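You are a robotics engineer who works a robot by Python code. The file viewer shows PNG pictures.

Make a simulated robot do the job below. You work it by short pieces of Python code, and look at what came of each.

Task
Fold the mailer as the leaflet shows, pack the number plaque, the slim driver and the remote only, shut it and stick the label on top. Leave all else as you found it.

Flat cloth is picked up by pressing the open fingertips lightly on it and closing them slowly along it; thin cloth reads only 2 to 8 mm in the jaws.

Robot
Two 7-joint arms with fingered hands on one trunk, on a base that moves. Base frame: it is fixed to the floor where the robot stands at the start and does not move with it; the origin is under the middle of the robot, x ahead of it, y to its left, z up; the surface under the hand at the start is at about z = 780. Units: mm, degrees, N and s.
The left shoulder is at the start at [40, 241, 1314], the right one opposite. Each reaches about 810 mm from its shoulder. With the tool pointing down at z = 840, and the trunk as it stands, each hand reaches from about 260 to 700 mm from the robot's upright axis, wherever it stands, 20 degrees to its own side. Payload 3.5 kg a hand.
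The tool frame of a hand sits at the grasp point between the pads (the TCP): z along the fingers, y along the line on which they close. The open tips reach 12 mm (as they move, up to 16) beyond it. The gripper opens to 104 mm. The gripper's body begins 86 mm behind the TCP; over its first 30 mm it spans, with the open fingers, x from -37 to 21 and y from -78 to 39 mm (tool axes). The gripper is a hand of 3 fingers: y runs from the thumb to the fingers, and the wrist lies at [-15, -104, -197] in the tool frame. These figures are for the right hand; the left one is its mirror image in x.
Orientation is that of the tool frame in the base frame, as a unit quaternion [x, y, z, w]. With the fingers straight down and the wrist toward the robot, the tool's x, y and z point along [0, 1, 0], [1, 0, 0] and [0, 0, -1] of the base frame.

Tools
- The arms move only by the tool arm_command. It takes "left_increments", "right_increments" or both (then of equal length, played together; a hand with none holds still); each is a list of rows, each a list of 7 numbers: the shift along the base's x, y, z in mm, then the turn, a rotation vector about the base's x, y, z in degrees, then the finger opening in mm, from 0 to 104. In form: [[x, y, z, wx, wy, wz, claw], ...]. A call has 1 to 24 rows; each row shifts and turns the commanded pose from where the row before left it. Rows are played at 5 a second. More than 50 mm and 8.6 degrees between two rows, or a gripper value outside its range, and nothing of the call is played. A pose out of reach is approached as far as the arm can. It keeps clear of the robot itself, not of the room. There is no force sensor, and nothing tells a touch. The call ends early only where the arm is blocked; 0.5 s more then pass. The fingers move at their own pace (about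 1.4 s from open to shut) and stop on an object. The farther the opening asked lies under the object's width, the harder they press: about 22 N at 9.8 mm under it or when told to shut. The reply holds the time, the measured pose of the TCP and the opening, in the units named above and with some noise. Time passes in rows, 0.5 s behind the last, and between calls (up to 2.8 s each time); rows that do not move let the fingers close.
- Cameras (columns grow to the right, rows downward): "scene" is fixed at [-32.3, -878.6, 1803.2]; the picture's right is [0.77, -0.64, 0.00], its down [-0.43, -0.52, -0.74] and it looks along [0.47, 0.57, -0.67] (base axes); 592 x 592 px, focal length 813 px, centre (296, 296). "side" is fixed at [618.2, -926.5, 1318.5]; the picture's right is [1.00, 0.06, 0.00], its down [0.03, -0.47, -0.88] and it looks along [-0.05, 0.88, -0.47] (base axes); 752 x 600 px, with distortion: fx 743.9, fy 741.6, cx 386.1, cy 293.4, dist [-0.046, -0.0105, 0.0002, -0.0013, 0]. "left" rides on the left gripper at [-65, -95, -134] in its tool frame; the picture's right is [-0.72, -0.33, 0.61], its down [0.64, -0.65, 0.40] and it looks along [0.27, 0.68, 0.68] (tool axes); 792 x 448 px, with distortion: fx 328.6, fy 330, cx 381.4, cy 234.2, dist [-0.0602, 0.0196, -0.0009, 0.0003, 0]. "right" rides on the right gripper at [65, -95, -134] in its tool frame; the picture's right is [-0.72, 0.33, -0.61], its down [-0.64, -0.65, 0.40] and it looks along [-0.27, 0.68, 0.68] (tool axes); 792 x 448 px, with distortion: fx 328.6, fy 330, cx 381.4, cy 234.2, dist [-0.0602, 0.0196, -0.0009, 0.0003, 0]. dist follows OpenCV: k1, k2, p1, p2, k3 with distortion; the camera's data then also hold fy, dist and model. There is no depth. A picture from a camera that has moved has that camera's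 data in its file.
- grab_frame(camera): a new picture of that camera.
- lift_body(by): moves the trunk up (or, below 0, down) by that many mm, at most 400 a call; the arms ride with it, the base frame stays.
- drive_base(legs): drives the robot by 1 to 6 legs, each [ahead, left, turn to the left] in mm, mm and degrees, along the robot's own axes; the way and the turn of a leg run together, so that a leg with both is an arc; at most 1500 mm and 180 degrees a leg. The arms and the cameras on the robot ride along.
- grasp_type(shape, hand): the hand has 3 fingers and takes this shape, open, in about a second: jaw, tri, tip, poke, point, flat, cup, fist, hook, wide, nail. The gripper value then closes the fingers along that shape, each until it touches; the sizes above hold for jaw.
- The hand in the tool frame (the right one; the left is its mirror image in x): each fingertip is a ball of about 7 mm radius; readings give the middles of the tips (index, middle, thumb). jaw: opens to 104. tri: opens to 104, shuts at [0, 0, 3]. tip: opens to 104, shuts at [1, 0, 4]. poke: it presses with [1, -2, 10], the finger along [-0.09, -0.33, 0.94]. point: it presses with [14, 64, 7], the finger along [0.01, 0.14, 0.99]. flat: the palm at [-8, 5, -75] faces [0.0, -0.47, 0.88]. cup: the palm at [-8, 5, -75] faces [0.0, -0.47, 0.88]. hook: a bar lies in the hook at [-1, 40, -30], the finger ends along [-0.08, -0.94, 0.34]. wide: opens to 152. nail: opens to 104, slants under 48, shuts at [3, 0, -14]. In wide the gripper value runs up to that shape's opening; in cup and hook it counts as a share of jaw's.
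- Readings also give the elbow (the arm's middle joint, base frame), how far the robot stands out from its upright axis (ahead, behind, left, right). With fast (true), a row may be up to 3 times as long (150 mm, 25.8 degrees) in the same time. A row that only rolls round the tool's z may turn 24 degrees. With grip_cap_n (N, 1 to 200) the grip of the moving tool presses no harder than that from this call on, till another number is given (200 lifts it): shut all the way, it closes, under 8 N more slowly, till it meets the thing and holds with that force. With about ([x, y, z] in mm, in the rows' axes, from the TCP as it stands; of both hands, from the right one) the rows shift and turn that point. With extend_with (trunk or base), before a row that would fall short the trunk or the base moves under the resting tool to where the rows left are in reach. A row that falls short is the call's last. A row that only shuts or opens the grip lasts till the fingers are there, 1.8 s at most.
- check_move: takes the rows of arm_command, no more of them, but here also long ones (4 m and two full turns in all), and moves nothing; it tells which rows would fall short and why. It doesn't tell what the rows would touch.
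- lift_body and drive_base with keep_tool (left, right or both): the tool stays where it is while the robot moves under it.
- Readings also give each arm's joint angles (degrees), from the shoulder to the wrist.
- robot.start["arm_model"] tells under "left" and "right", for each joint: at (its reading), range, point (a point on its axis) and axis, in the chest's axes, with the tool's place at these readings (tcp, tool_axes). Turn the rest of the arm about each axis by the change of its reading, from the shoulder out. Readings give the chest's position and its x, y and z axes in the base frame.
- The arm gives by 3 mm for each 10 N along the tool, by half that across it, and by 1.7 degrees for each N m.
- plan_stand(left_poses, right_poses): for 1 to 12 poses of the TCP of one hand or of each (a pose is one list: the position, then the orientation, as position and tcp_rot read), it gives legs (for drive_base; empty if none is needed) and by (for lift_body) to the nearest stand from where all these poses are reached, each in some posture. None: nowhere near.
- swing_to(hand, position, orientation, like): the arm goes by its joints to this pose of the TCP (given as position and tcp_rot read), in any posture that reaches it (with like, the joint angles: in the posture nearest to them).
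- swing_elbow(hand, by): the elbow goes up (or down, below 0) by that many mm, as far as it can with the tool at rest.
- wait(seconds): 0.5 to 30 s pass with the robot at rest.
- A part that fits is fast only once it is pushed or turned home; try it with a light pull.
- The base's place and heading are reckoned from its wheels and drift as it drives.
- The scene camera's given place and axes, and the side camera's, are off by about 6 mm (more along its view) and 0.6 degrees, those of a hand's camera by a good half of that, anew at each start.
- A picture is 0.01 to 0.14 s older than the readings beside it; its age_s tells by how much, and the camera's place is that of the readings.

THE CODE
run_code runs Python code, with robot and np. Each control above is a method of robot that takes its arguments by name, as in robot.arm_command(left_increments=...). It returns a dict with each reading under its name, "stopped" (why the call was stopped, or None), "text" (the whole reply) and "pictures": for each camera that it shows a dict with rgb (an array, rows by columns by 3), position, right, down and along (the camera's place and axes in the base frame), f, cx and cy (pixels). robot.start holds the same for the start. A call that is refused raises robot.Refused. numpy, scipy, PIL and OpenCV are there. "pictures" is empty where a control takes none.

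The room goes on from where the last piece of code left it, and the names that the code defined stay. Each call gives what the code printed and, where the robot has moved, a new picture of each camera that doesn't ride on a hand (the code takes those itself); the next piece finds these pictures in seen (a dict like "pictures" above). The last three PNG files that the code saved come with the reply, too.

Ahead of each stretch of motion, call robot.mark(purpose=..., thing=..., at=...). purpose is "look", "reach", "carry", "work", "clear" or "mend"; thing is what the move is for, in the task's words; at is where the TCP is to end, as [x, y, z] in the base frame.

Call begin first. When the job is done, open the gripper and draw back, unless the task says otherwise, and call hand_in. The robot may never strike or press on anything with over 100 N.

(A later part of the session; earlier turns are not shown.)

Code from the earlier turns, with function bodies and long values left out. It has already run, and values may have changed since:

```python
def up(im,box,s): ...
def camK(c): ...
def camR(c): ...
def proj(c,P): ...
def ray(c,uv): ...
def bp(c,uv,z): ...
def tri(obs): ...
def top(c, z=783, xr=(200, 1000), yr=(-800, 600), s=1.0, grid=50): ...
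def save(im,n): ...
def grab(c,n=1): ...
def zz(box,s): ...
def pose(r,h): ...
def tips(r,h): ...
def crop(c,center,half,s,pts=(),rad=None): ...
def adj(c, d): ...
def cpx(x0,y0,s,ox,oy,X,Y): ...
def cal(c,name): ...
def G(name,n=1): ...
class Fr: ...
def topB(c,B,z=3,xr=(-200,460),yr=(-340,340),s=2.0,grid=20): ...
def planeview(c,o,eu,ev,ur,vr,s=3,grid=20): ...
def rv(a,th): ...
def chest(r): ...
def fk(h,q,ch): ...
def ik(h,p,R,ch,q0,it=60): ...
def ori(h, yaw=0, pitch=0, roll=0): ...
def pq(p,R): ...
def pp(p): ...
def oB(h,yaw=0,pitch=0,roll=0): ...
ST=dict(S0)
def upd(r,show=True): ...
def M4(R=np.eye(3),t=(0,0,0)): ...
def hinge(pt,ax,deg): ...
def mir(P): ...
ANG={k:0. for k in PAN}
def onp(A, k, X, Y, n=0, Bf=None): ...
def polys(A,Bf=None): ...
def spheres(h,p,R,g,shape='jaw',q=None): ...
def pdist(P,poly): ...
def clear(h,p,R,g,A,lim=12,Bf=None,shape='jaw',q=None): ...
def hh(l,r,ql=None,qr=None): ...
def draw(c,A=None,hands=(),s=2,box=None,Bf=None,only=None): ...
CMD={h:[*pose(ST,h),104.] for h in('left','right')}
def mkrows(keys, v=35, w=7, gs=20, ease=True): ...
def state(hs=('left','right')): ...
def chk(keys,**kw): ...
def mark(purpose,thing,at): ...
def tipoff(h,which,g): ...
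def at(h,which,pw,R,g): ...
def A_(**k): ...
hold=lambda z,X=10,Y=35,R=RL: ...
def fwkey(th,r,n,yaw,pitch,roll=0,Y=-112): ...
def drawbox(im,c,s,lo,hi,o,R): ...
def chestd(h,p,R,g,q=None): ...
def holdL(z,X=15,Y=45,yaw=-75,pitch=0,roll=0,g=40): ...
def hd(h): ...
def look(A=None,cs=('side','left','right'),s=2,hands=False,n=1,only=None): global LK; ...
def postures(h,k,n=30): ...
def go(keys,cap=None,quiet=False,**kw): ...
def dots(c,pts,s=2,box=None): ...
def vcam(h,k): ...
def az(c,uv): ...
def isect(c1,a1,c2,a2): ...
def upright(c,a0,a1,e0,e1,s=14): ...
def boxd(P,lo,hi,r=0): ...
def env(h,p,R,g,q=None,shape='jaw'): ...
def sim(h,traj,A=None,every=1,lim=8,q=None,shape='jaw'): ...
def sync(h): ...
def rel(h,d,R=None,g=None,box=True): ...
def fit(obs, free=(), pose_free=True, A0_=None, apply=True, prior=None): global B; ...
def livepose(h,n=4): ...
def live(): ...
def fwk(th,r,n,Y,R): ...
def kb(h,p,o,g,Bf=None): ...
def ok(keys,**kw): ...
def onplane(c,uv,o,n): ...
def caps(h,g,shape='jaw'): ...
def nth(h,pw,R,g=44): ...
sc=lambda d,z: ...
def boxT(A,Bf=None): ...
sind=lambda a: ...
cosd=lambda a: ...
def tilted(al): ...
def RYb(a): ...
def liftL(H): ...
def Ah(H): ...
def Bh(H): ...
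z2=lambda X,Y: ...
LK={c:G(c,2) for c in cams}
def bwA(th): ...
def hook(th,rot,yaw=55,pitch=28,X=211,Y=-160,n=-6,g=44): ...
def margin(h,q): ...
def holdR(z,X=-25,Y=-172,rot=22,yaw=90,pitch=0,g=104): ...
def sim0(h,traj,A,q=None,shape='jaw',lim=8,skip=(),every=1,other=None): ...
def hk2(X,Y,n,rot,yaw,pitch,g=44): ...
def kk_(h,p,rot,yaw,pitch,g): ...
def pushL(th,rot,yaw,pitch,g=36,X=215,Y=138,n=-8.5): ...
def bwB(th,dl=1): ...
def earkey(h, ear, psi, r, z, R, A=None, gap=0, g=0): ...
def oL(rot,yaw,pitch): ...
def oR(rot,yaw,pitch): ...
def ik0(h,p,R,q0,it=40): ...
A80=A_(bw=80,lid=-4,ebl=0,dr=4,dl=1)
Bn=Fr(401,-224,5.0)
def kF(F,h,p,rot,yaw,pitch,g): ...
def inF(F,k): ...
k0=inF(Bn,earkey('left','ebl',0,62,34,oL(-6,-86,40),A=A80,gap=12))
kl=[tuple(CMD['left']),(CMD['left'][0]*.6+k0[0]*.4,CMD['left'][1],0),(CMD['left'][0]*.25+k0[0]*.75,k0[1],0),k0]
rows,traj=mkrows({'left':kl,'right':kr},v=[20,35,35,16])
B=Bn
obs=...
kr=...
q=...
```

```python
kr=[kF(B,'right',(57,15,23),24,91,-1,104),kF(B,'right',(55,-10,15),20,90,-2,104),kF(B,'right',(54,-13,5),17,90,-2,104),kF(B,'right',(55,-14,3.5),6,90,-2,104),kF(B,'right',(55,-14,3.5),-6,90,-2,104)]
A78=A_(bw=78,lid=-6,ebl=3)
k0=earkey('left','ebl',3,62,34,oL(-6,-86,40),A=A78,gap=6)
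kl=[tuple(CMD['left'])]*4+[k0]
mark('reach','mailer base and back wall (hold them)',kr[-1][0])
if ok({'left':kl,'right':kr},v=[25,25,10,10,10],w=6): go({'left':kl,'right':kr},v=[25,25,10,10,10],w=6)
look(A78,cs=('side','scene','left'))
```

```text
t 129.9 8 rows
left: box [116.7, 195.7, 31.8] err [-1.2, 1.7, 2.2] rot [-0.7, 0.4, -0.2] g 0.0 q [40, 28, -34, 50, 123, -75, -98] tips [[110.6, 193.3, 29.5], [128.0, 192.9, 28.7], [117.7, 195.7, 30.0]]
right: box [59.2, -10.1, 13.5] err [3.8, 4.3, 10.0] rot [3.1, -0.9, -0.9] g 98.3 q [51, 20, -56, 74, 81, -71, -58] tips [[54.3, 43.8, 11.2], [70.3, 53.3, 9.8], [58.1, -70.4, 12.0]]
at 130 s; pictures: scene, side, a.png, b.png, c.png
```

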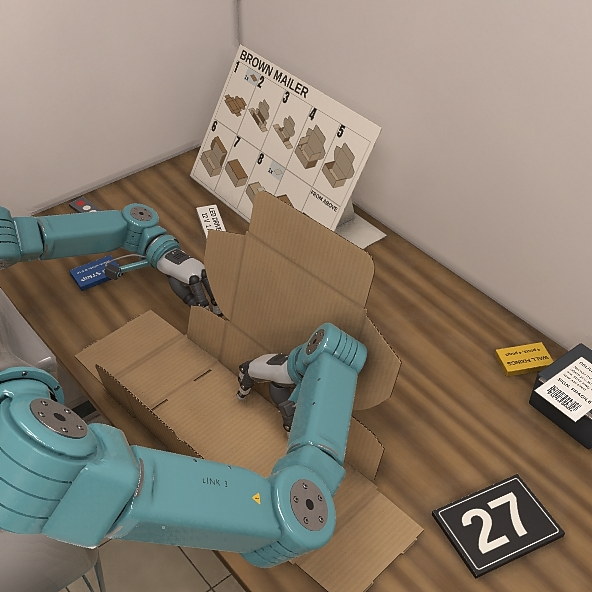

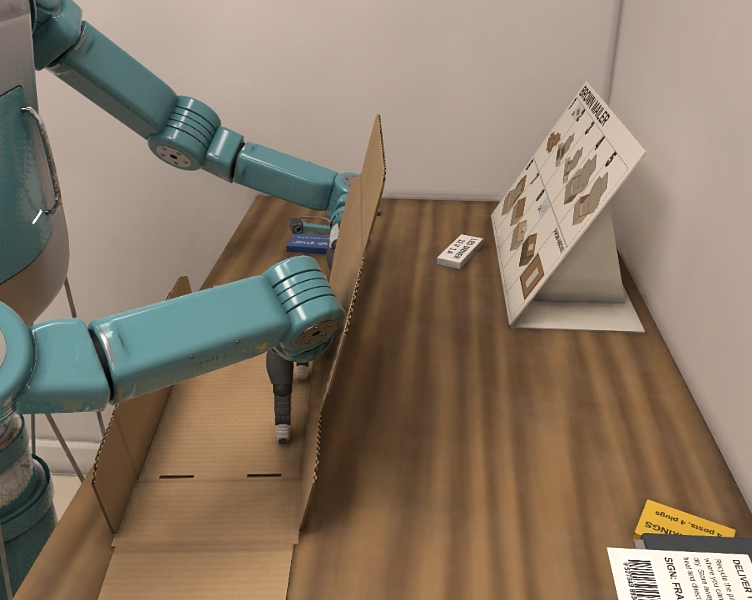

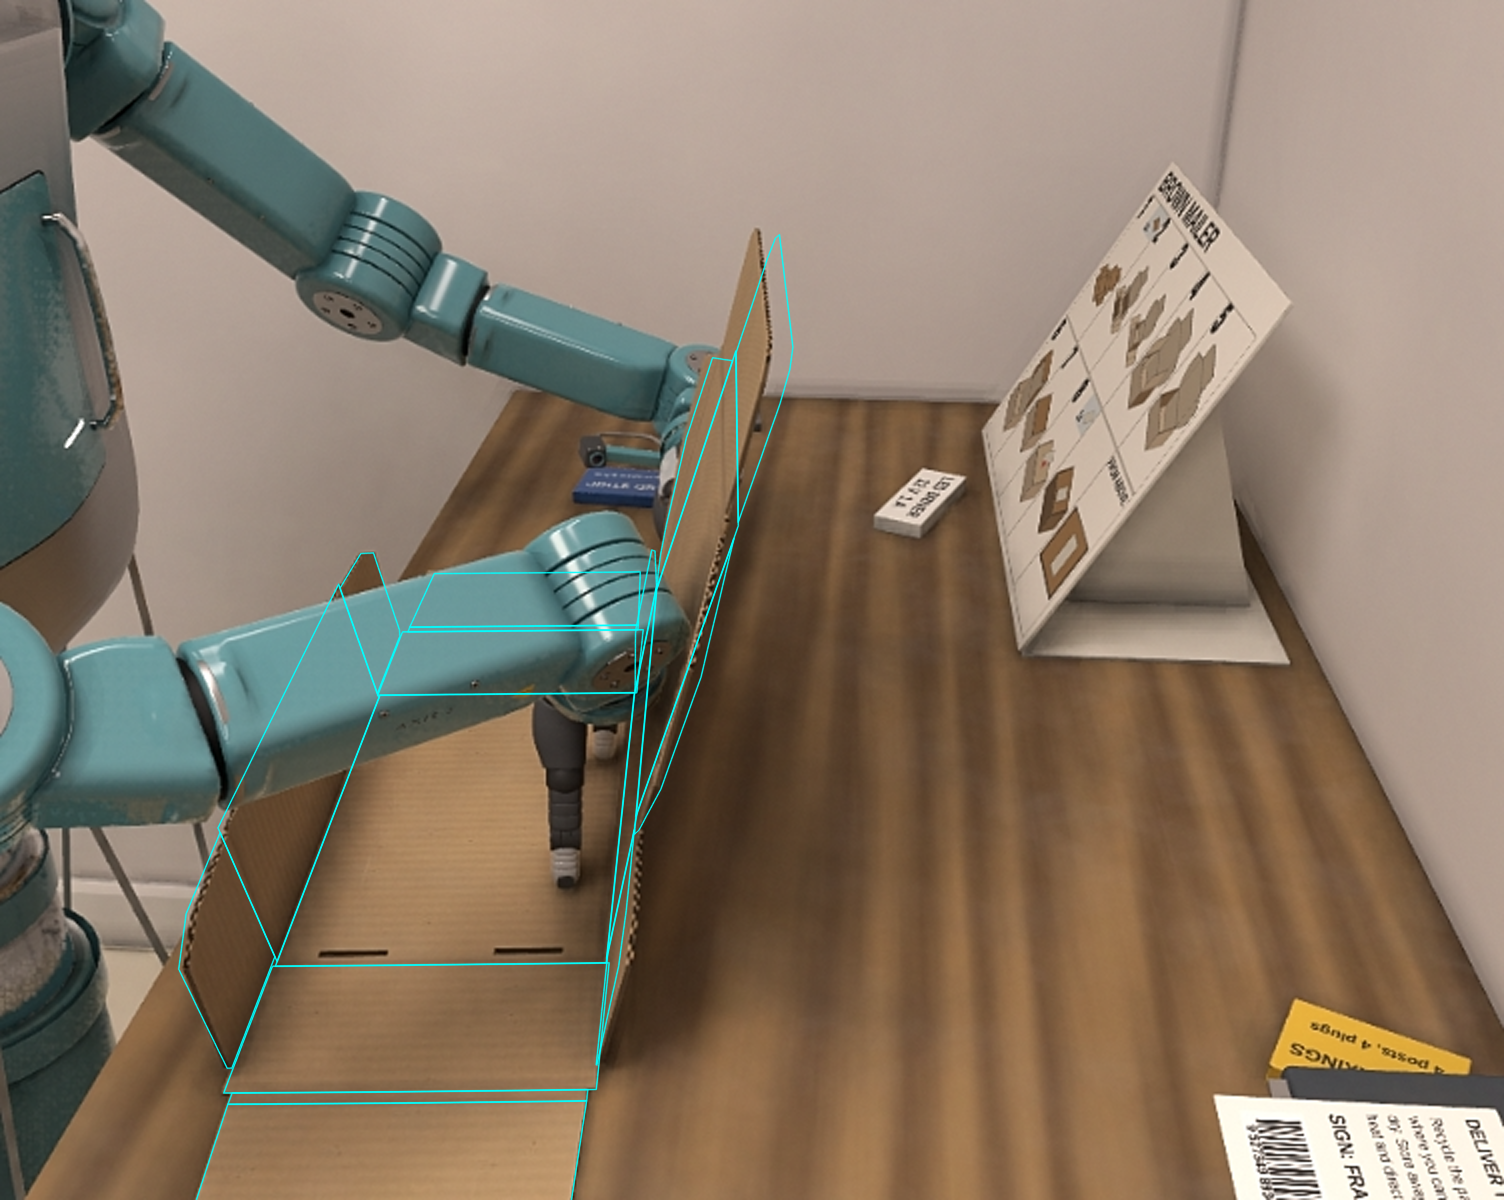

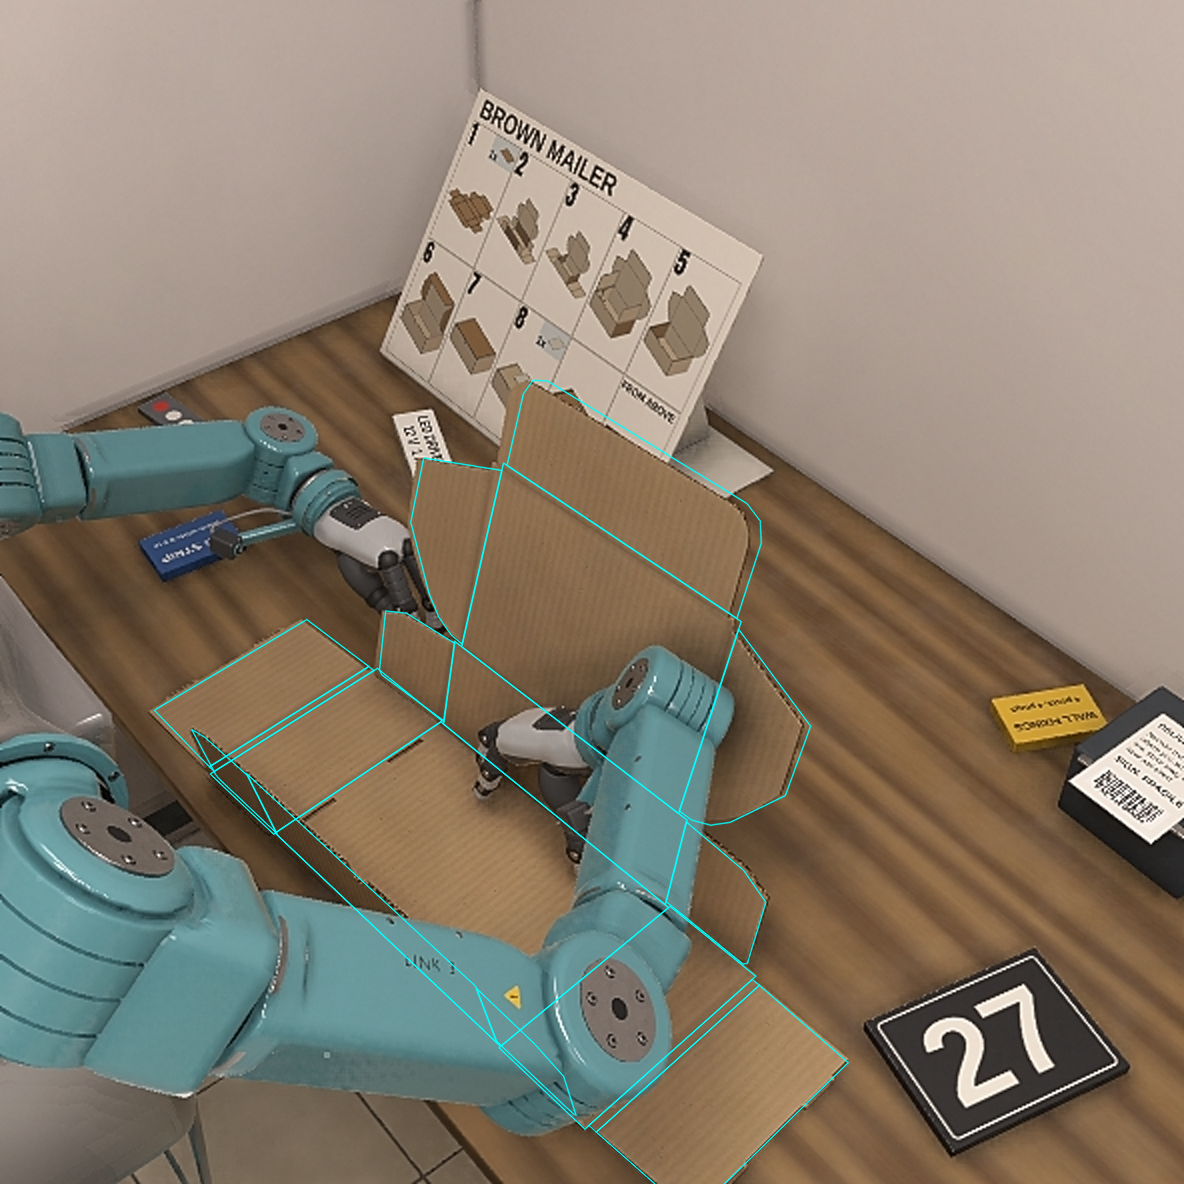

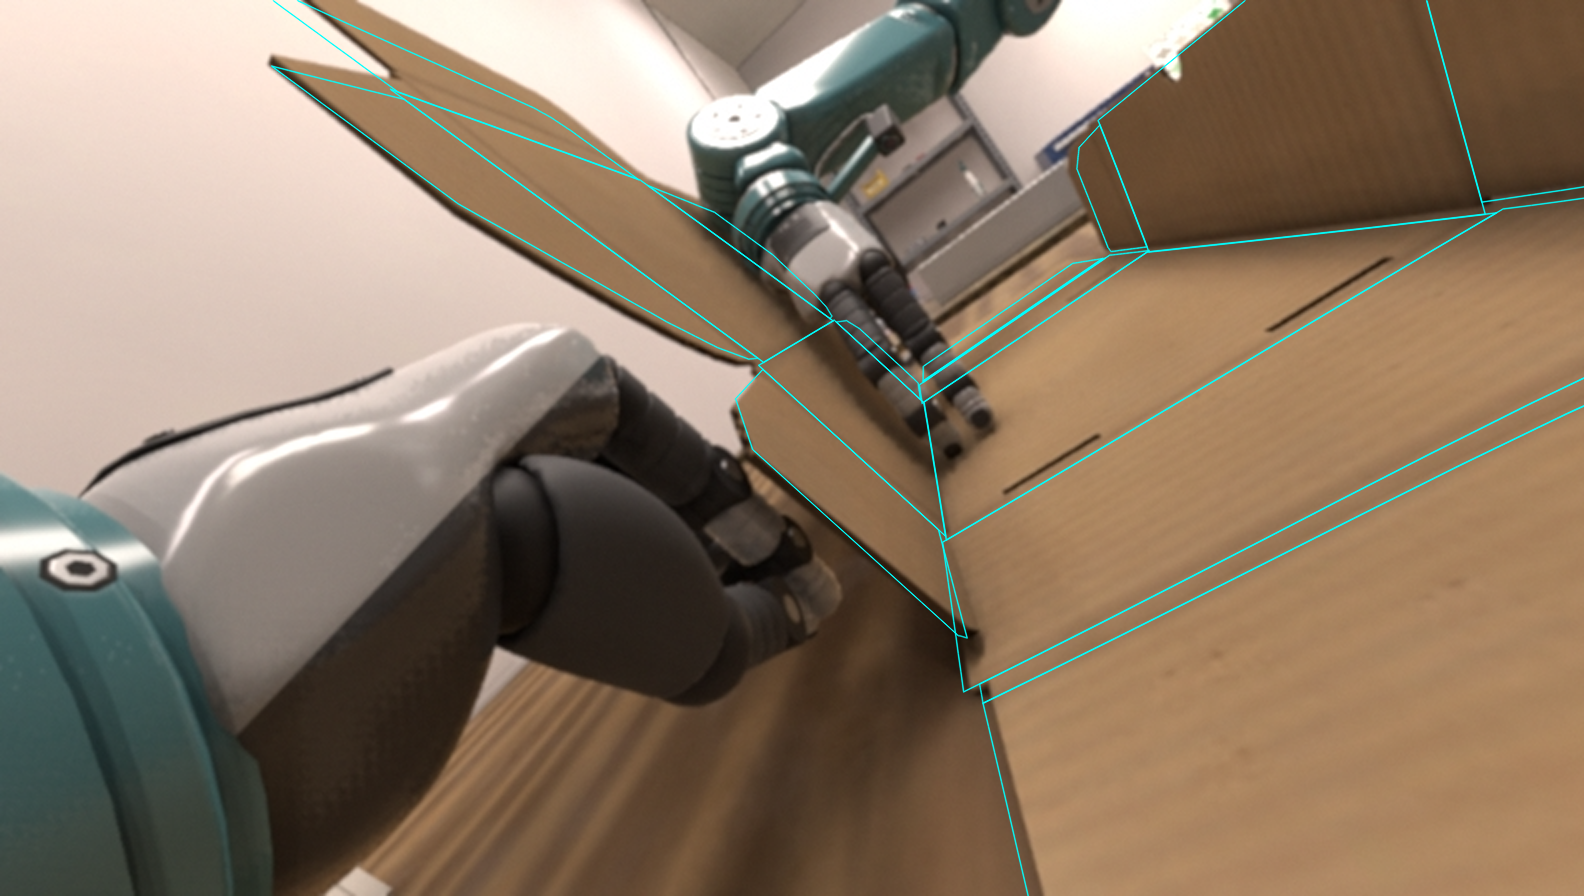

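```python
A76=A_(bw=76,lid=-2,ebl=3)
EB=[(25,-5,-83,41),(50,-3,-80,42),(75,-2,-78,43),(100,0,-78,44),(124,0,-78,44)]
ke=[earkey('left','ebl',psi,62,32,oL(rot,yaw,pitch),A=A76) for psi,rot,yaw,pitch in EB]
for k,e in zip(ke,EB): a=dict(A76); a['ebl']=e[0]; print(pp(B.l(k[0])),clear('left',*k,a,lim=10),hh(k,CMD['right']))
mark('work','mailer back left ear',ke[-1][0])
if ok({'left':ke[:2]},v=16): go({'left':ke[:2]},v=16)
a=dict(A76); a['ebl']=50
look(a,cs=('side','scene','left'))
```

```text
[88.6, 196.2, 34.0] {'ebl:index': -0.4} (122.7, 'index', 'middle')
[60.3, 185.3, 41.0] {'ebl:index': -0.3, 'ebl:middle': 5.8} (111.6, 'index', 'middle')
[40.8, 164.4, 45.9] {'ebl:index': -0.1, 'ebl:middle': 3.8} (94.9, 'middle', 'middle')
[32.2, 136.0, 48.0] {'ebl:index': -0.3, 'ebl:middle': 0.4} (69.4, 'middle', 'middle')
[33.8, 112.0, 47.6] {'ebl:index': 5.9, 'ebl:middle': -0.2} (46.4, 'middle', 'middle')
t 131.4 5 rows
left: box [60.2, 186.7, 43.7] err [-0.2, 1.4, 2.7] rot [-0.8, 0.3, -0.1] g 0.0 q [21, 37, -30, 80, 125, -58, -94] tips [[54.6, 183.6, 41.1], [71.9, 185.1, 41.3], [61.3, 186.8, 42.0]]
right: box [60.0, -7.5, 13.7] err [4.4, 6.9, 10.2] rot [3.4, -0.8, -0.8] g 99.0 q [51, 20, -56, 74, 81, -71, -58] tips [[54.6, 51.9, 12.9], [71.7, 53.7, 10.1], [59.0, -67.9, 11.8]]
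at 131 s; pictures: scene, side, a.png, b.png, c.png
```

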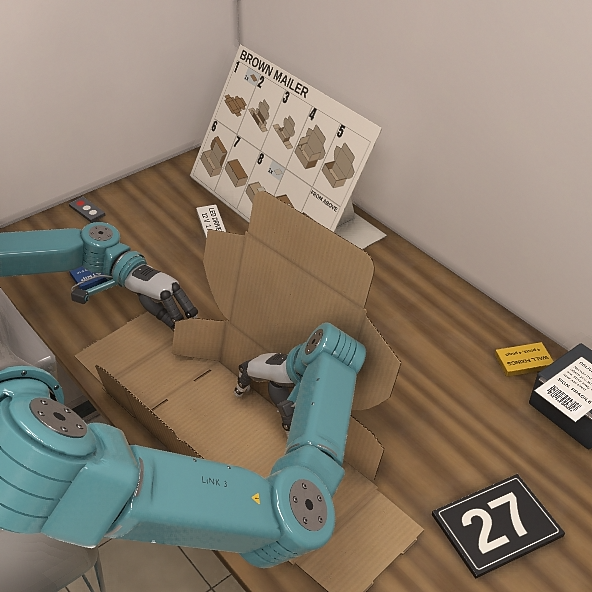

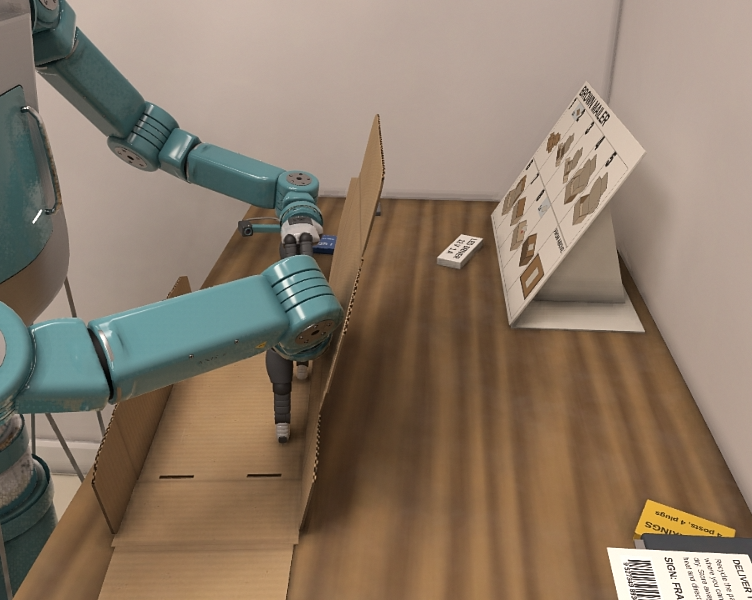

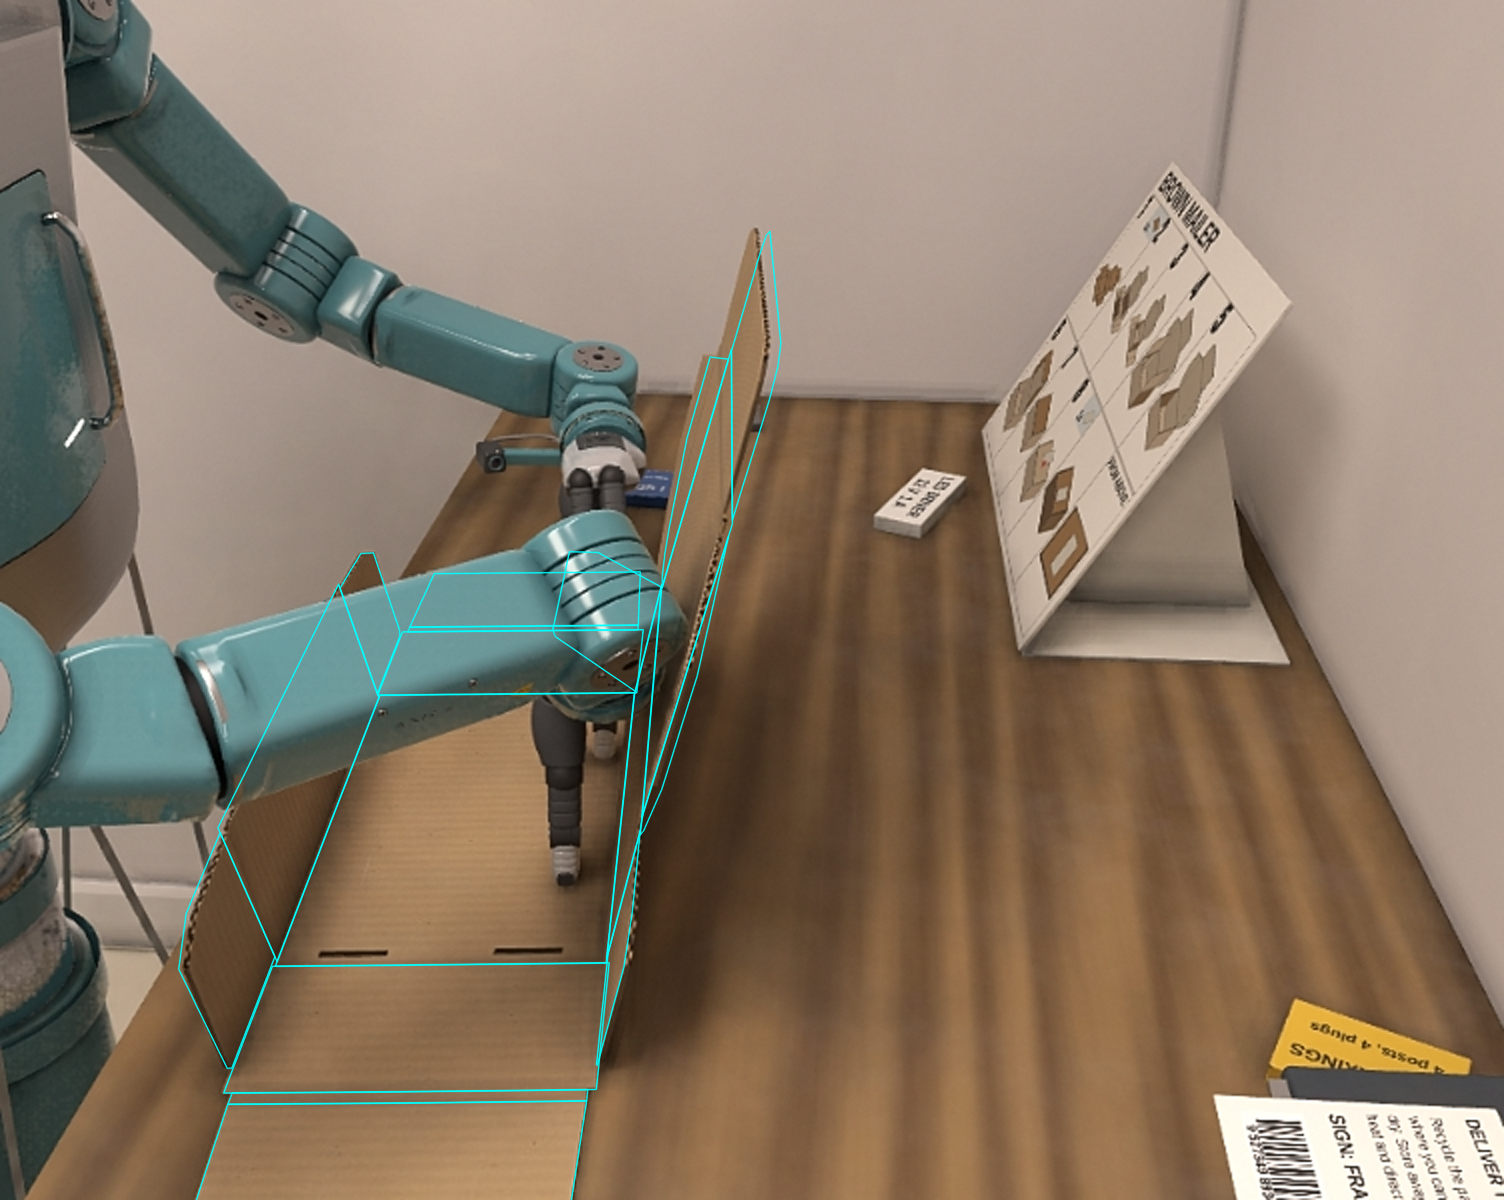

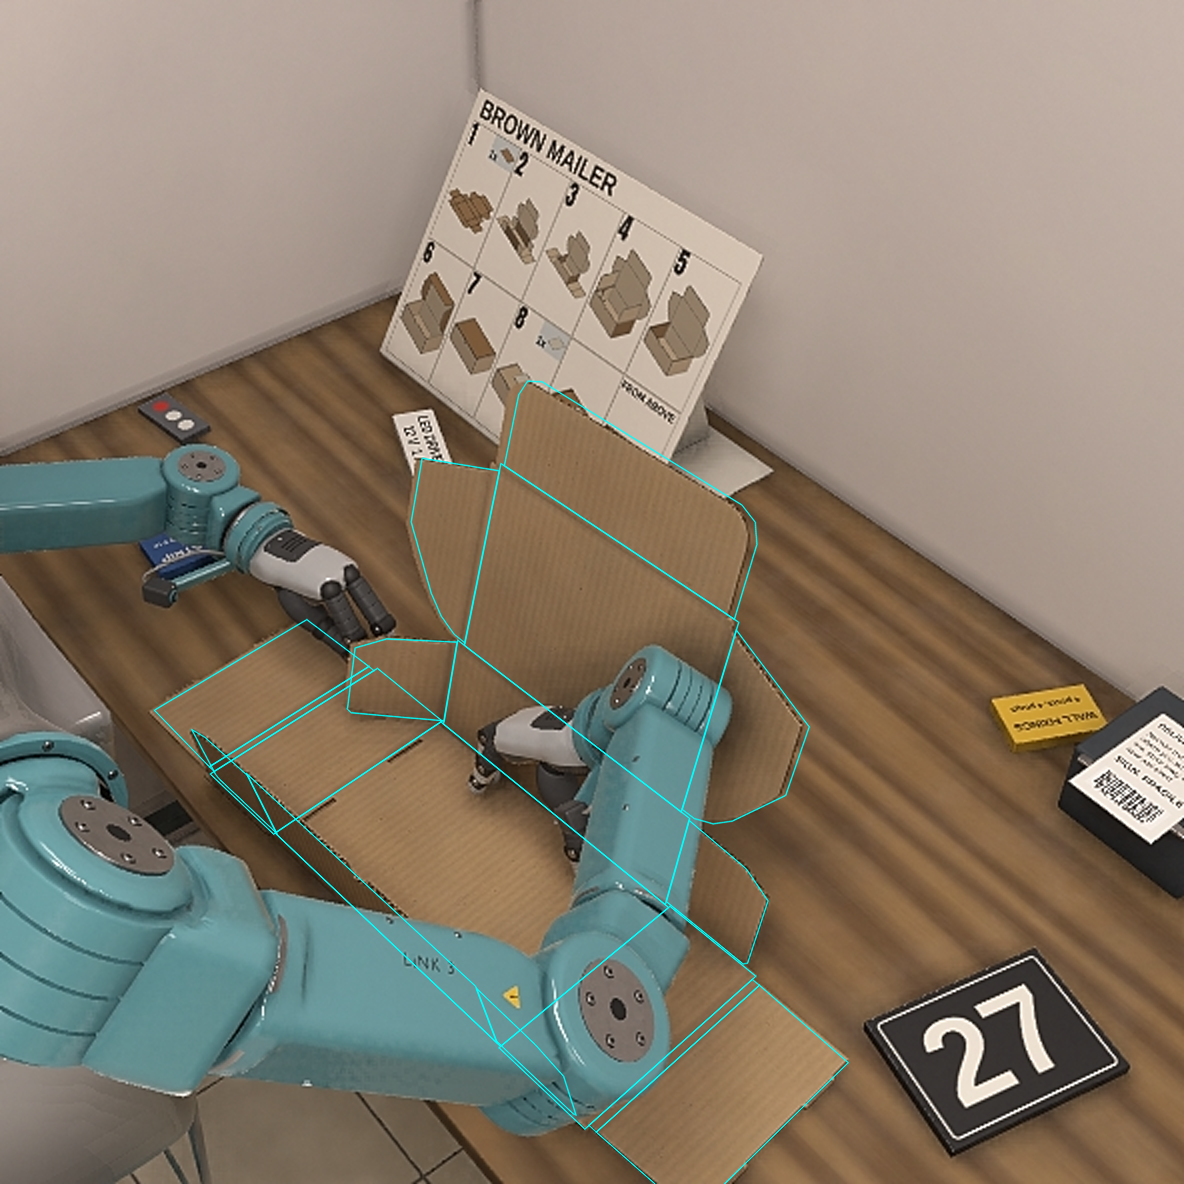

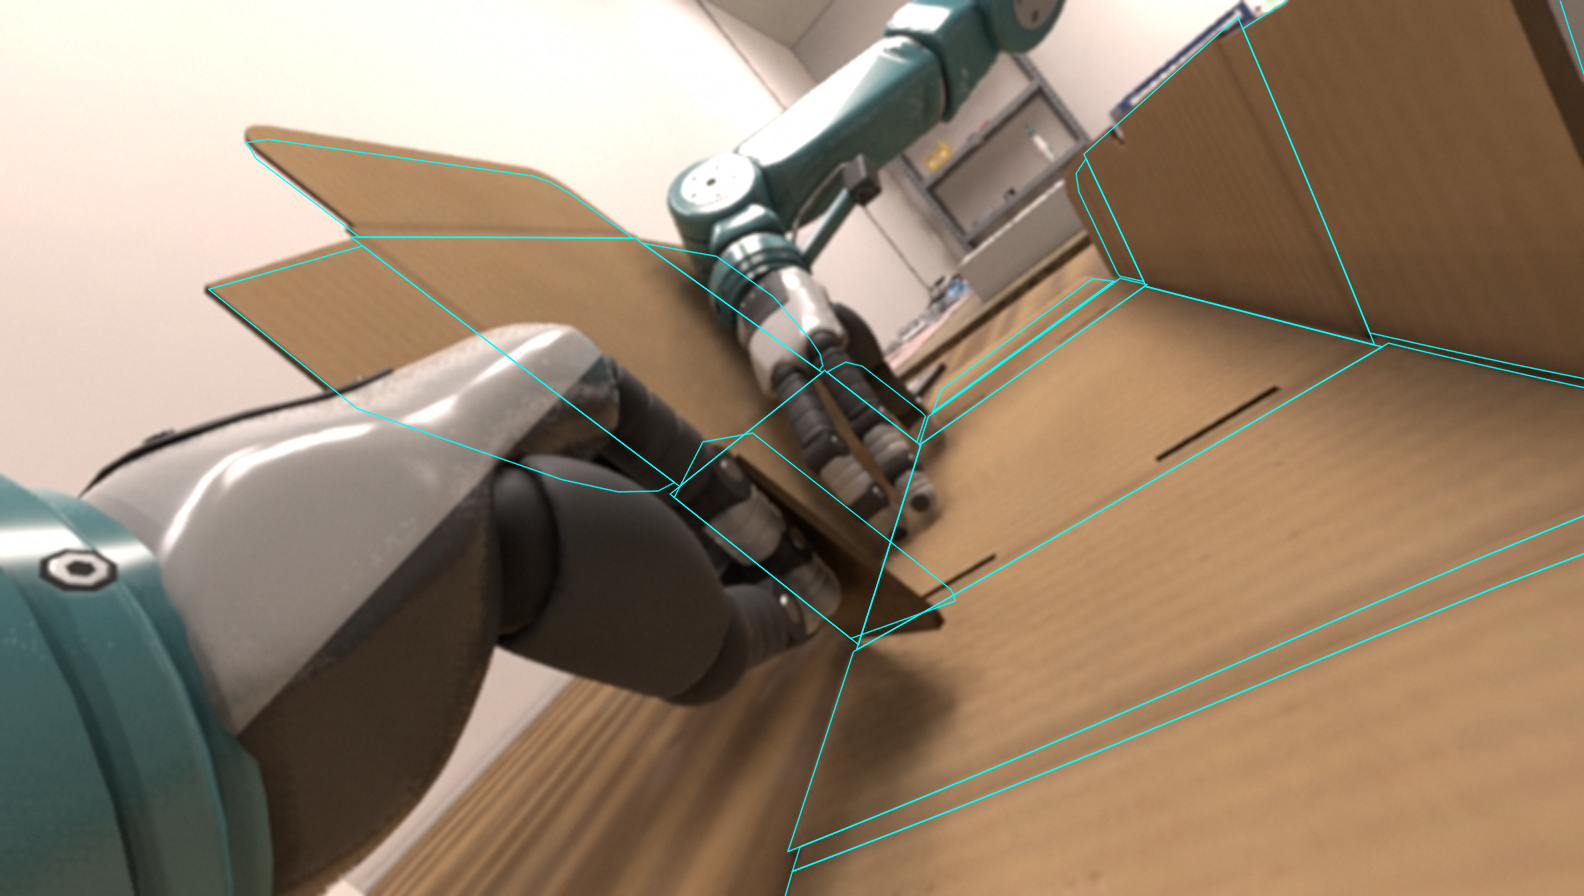

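```python
ke[-1]=earkey('left','ebl',127,62,32,oL(0,-78,44),A=A76)
go({'left':ke[2:]},v=16,quiet=True)
a=dict(A76); a['ebl']=125; c1=G('scene'); save(draw(c1,a,[],5,box=(120,260,300,420)),'c.png')
kl=[(B.w((26,140,48)),oL(0,-79,44),0),(B.w((8,185,46)),oL(0,-82,44),0)]
mark('clear','mailer back left ear',kl[-1][0])
go({'left':kl},v=22)
a['ebl']=88
look(a,cs=('left',)); save(draw(LK['scene'],a,[],5,box=(120,260,300,420)),'b.png')
```

```text
t 135.4 5 rows
left: box [9.7, 186.4, 45.3] err [1.6, 1.6, -0.7] rot [-0.8, 0.1, -0.1] g 0.0 q [12, 40, -27, 90, 128, -56, -100] tips [[4.1, 183.4, 42.5], [21.5, 184.4, 43.7], [10.9, 186.4, 43.7]]
right: box [58.9, -9.6, 14.5] err [3.5, 4.7, 11.0] rot [3.1, -0.8, -0.6] g 104.1 q [51, 21, -56, 74, 80, -71, -58] tips [[53.3, 49.7, 13.3], [70.0, 48.5, 11.1], [58.2, -69.1, 11.3]]
at 135 s; pictures: scene, side, c.png, a.png, b.png
```

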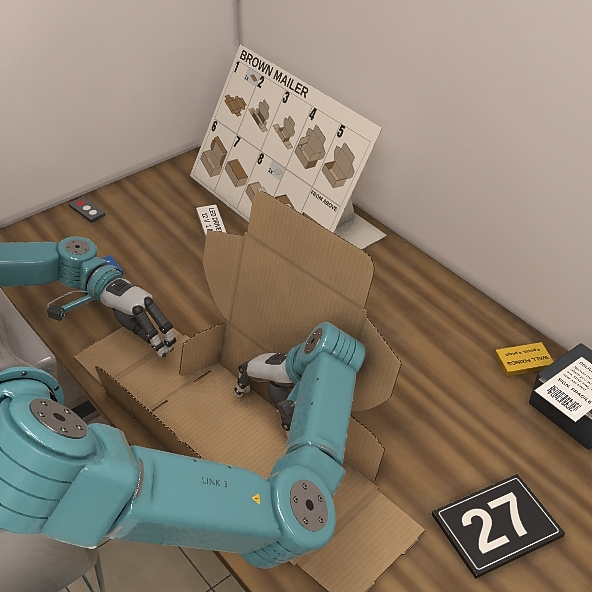

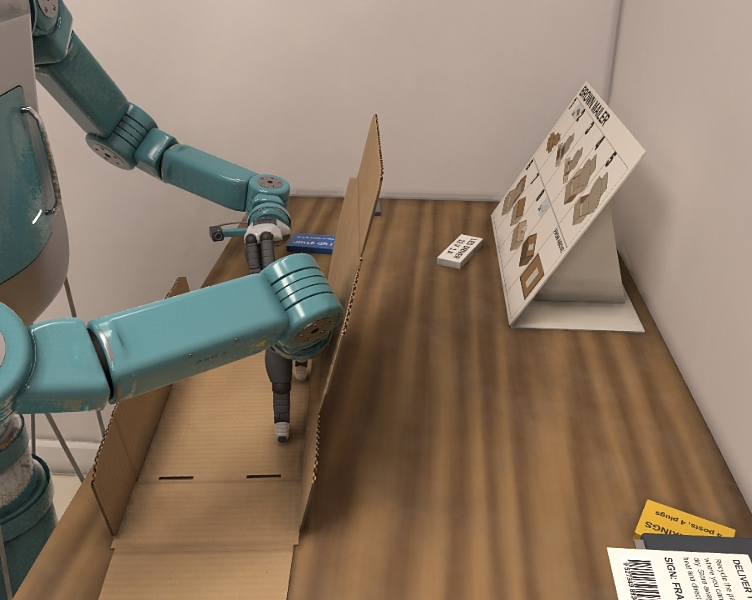

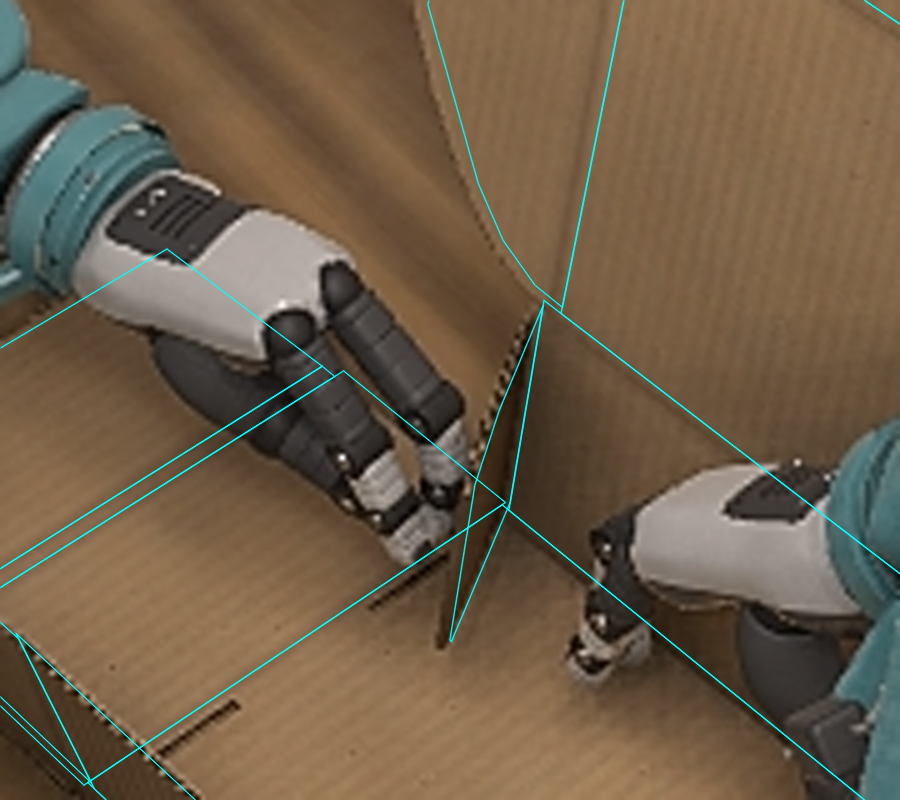

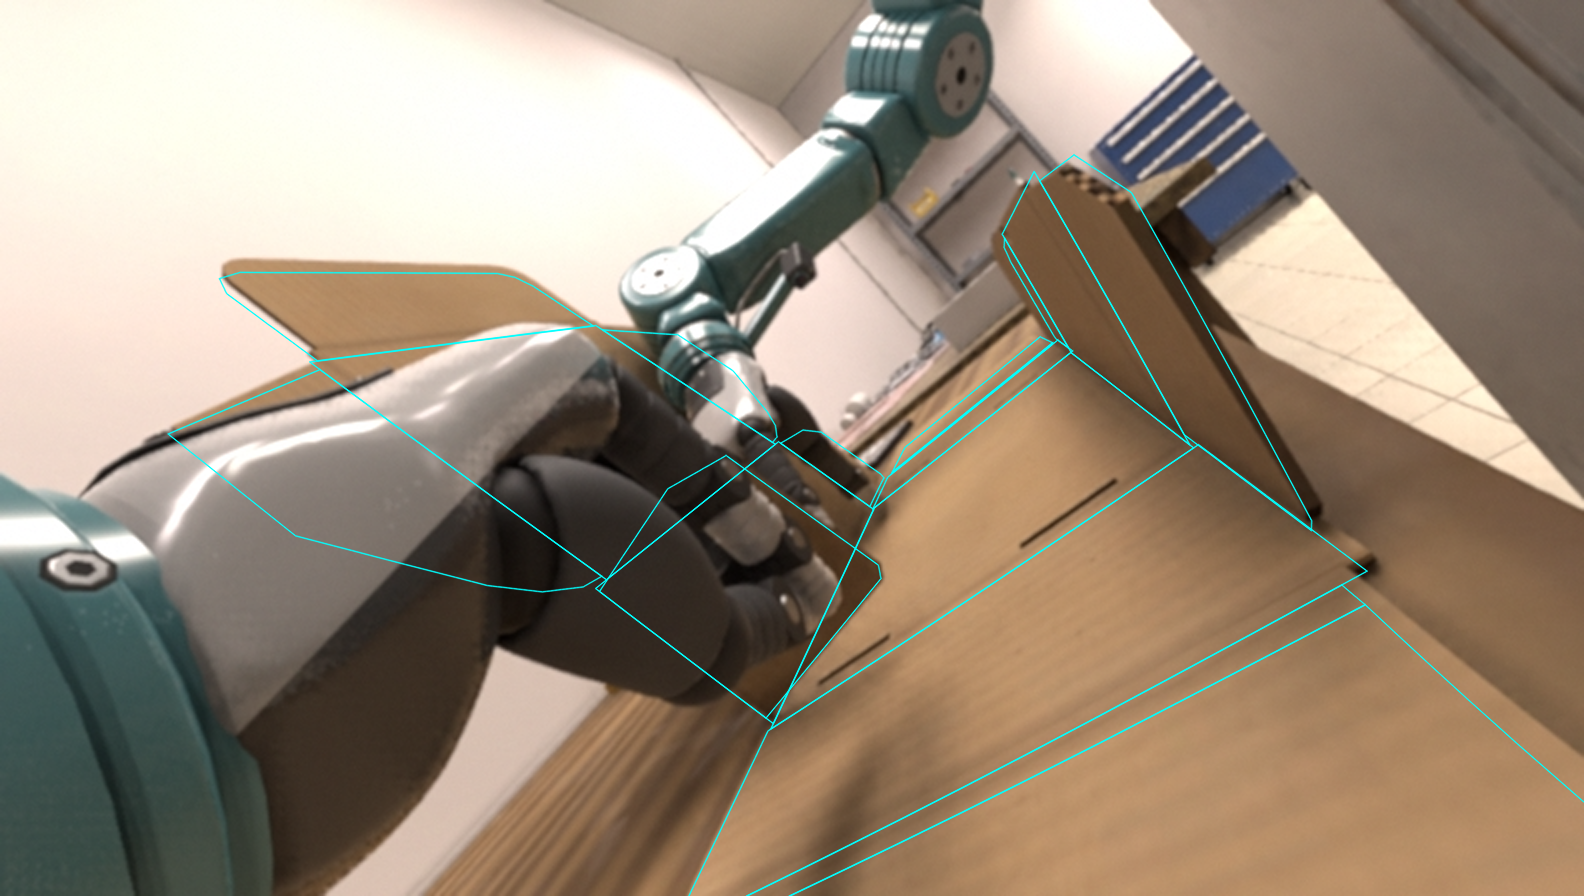

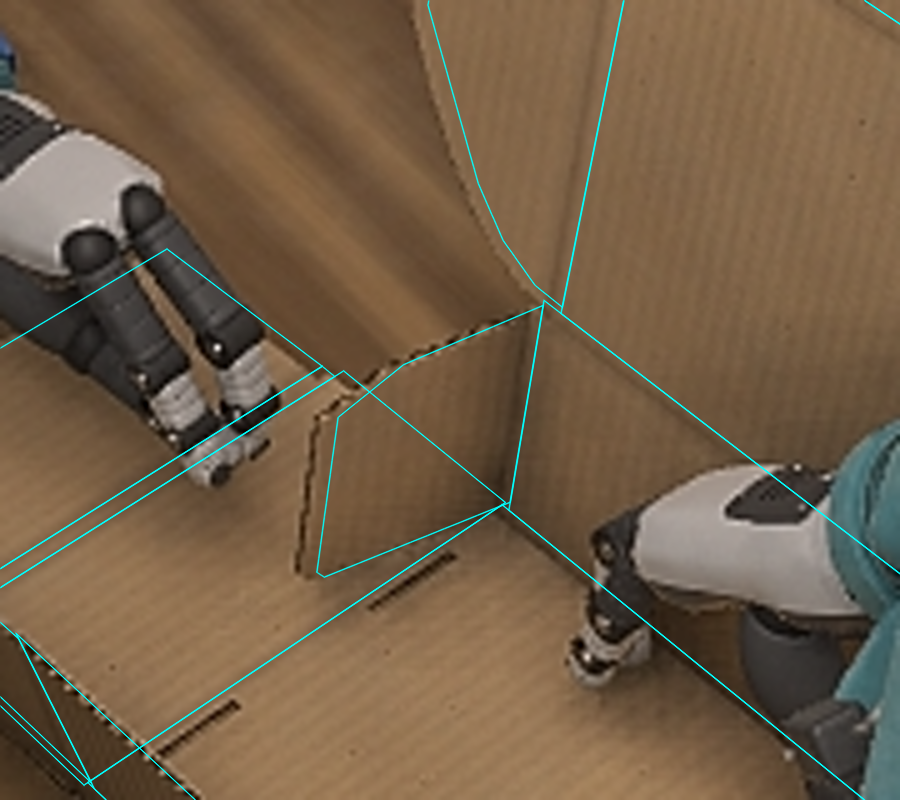

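```python
ANG.update(bw=76,lid=-2,ebl=84,fw=80)
EF=[(0,0,-88,44,80),(22,0,-88,44,82),(45,0,-88,44,84),(70,0,-90,44,83),(100,0,-92,44,80),(132,0,-95,44,78)]
kf=[earkey('left','efl',psi,66,27,oL(rot,yaw,pitch),A=A_(fw=fw)) for psi,rot,yaw,pitch,fw in EF]
k0=earkey('left','efl',0,66,27,oL(0,-88,44),gap=7)
kl=[(B.w((-35,228,42)),oL(0,-84,44),0),(B.w((-90,243,36)),oL(0,-86,44),0),(B.w((-124,228,30)),oL(0,-88,44),0),k0]
rows,traj=mkrows({'left':kl},v=28); q=sim0('left',traj['left'],ANG,lim=10)
for k,e in zip(kf,EF): print(pp(B.l(k[0])),clear('left',*k,A_(efl=e[0],fw=e[4]),lim=10))
mark('reach','mailer front left ear',k0[0])
if ok({'left':kl},v=28) and go({'left':kl},v=28,quiet=True):
    mark('work','mailer front left ear',kf[-1][0])
    if ok({'left':kf[1:3]},v=15): go({'left':kf[1:3]},v=15)
look(A_(efl=45,fw=84),cs=('side','scene','left'))
```

```text
1 [-2, 199, 45] [9, 43, -25, 92, 128, -56, -100] 0 elb [95, 269, 981] {} {} 
2 [-20, 219, 43] [5, 45, -23, 93, 131, -58, -103] 0 elb [80, 280, 989] {} {} 
3 [-41, 231, 41] [0, 47, -21, 95, 132, -59, -105] 0 elb [64, 288, 996] {} {} 
4 [-67, 239, 39] [-5, 49, -19, 98, 134, -60, -108] 0 elb [46, 295, 1004] {} {} 
5 [-92, 243, 36] [-10, 50, -17, 100, 134, -60, -111] 0 elb [30, 300, 1012] {} {} 
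6 [-120, 234, 32] [-14, 51, -18, 103, 134, -59, -113] 0 elb [17, 300, 1015] {} {'efl:middle': 7.7} 
7 [-126, 214, 26] [-13, 49, -20, 104, 131, -56, -112] 0 elb [16, 293, 1007] {} {'efl:middle': 5.6} 
8 [-128, 196, 22] [-12, 47, -23, 105, 129, -54, -111] 0 elb [18, 285, 998] {} {'efl:middle': 6.7, 'table:thumb': 9.0} 
[-121.2, 196.5, 22.8] {'efl:middle': -0.3, 'table:thumb': 7.2}
[-92.9, 202.7, 27.9] {'efl:middle': -0.2, 'sl:thumb': 9.5}
[-61.2, 195.6, 31.3] {'efl:middle': -0.4}
[-35.5, 173.3, 35.0] {'efl:index': 7.3, 'efl:middle': -0.4}
[-24.3, 135.8, 39.9] {'efl:index': -0.3, 'efl:middle': 1.8}
[-32.4, 99.7, 40.6] {'efl:index': -0.3, 'efl:middle': 9.7}
t 139.2 6 rows
left: box [-63.3, 195.8, 30.5] err [-2.1, 0.1, -0.8] rot [-0.4, 0.5, -0.3] g 0.0 q [2, 44, -25, 96, 128, -59, -104] tips [[-69.1, 193.4, 27.7], [-51.8, 192.5, 28.8], [-62.1, 195.7, 28.9]]
right: box [58.9, -9.8, 14.4] err [3.5, 4.5, 10.9] rot [3.1, -0.7, -0.7] g 103.8 q [51, 21, -56, 74, 80, -71, -58] tips [[53.4, 49.5, 13.3], [70.0, 48.2, 11.0], [58.0, -69.3, 11.2]]
at 139 s; pictures: scene, side, a.png, b.png, c.png
```

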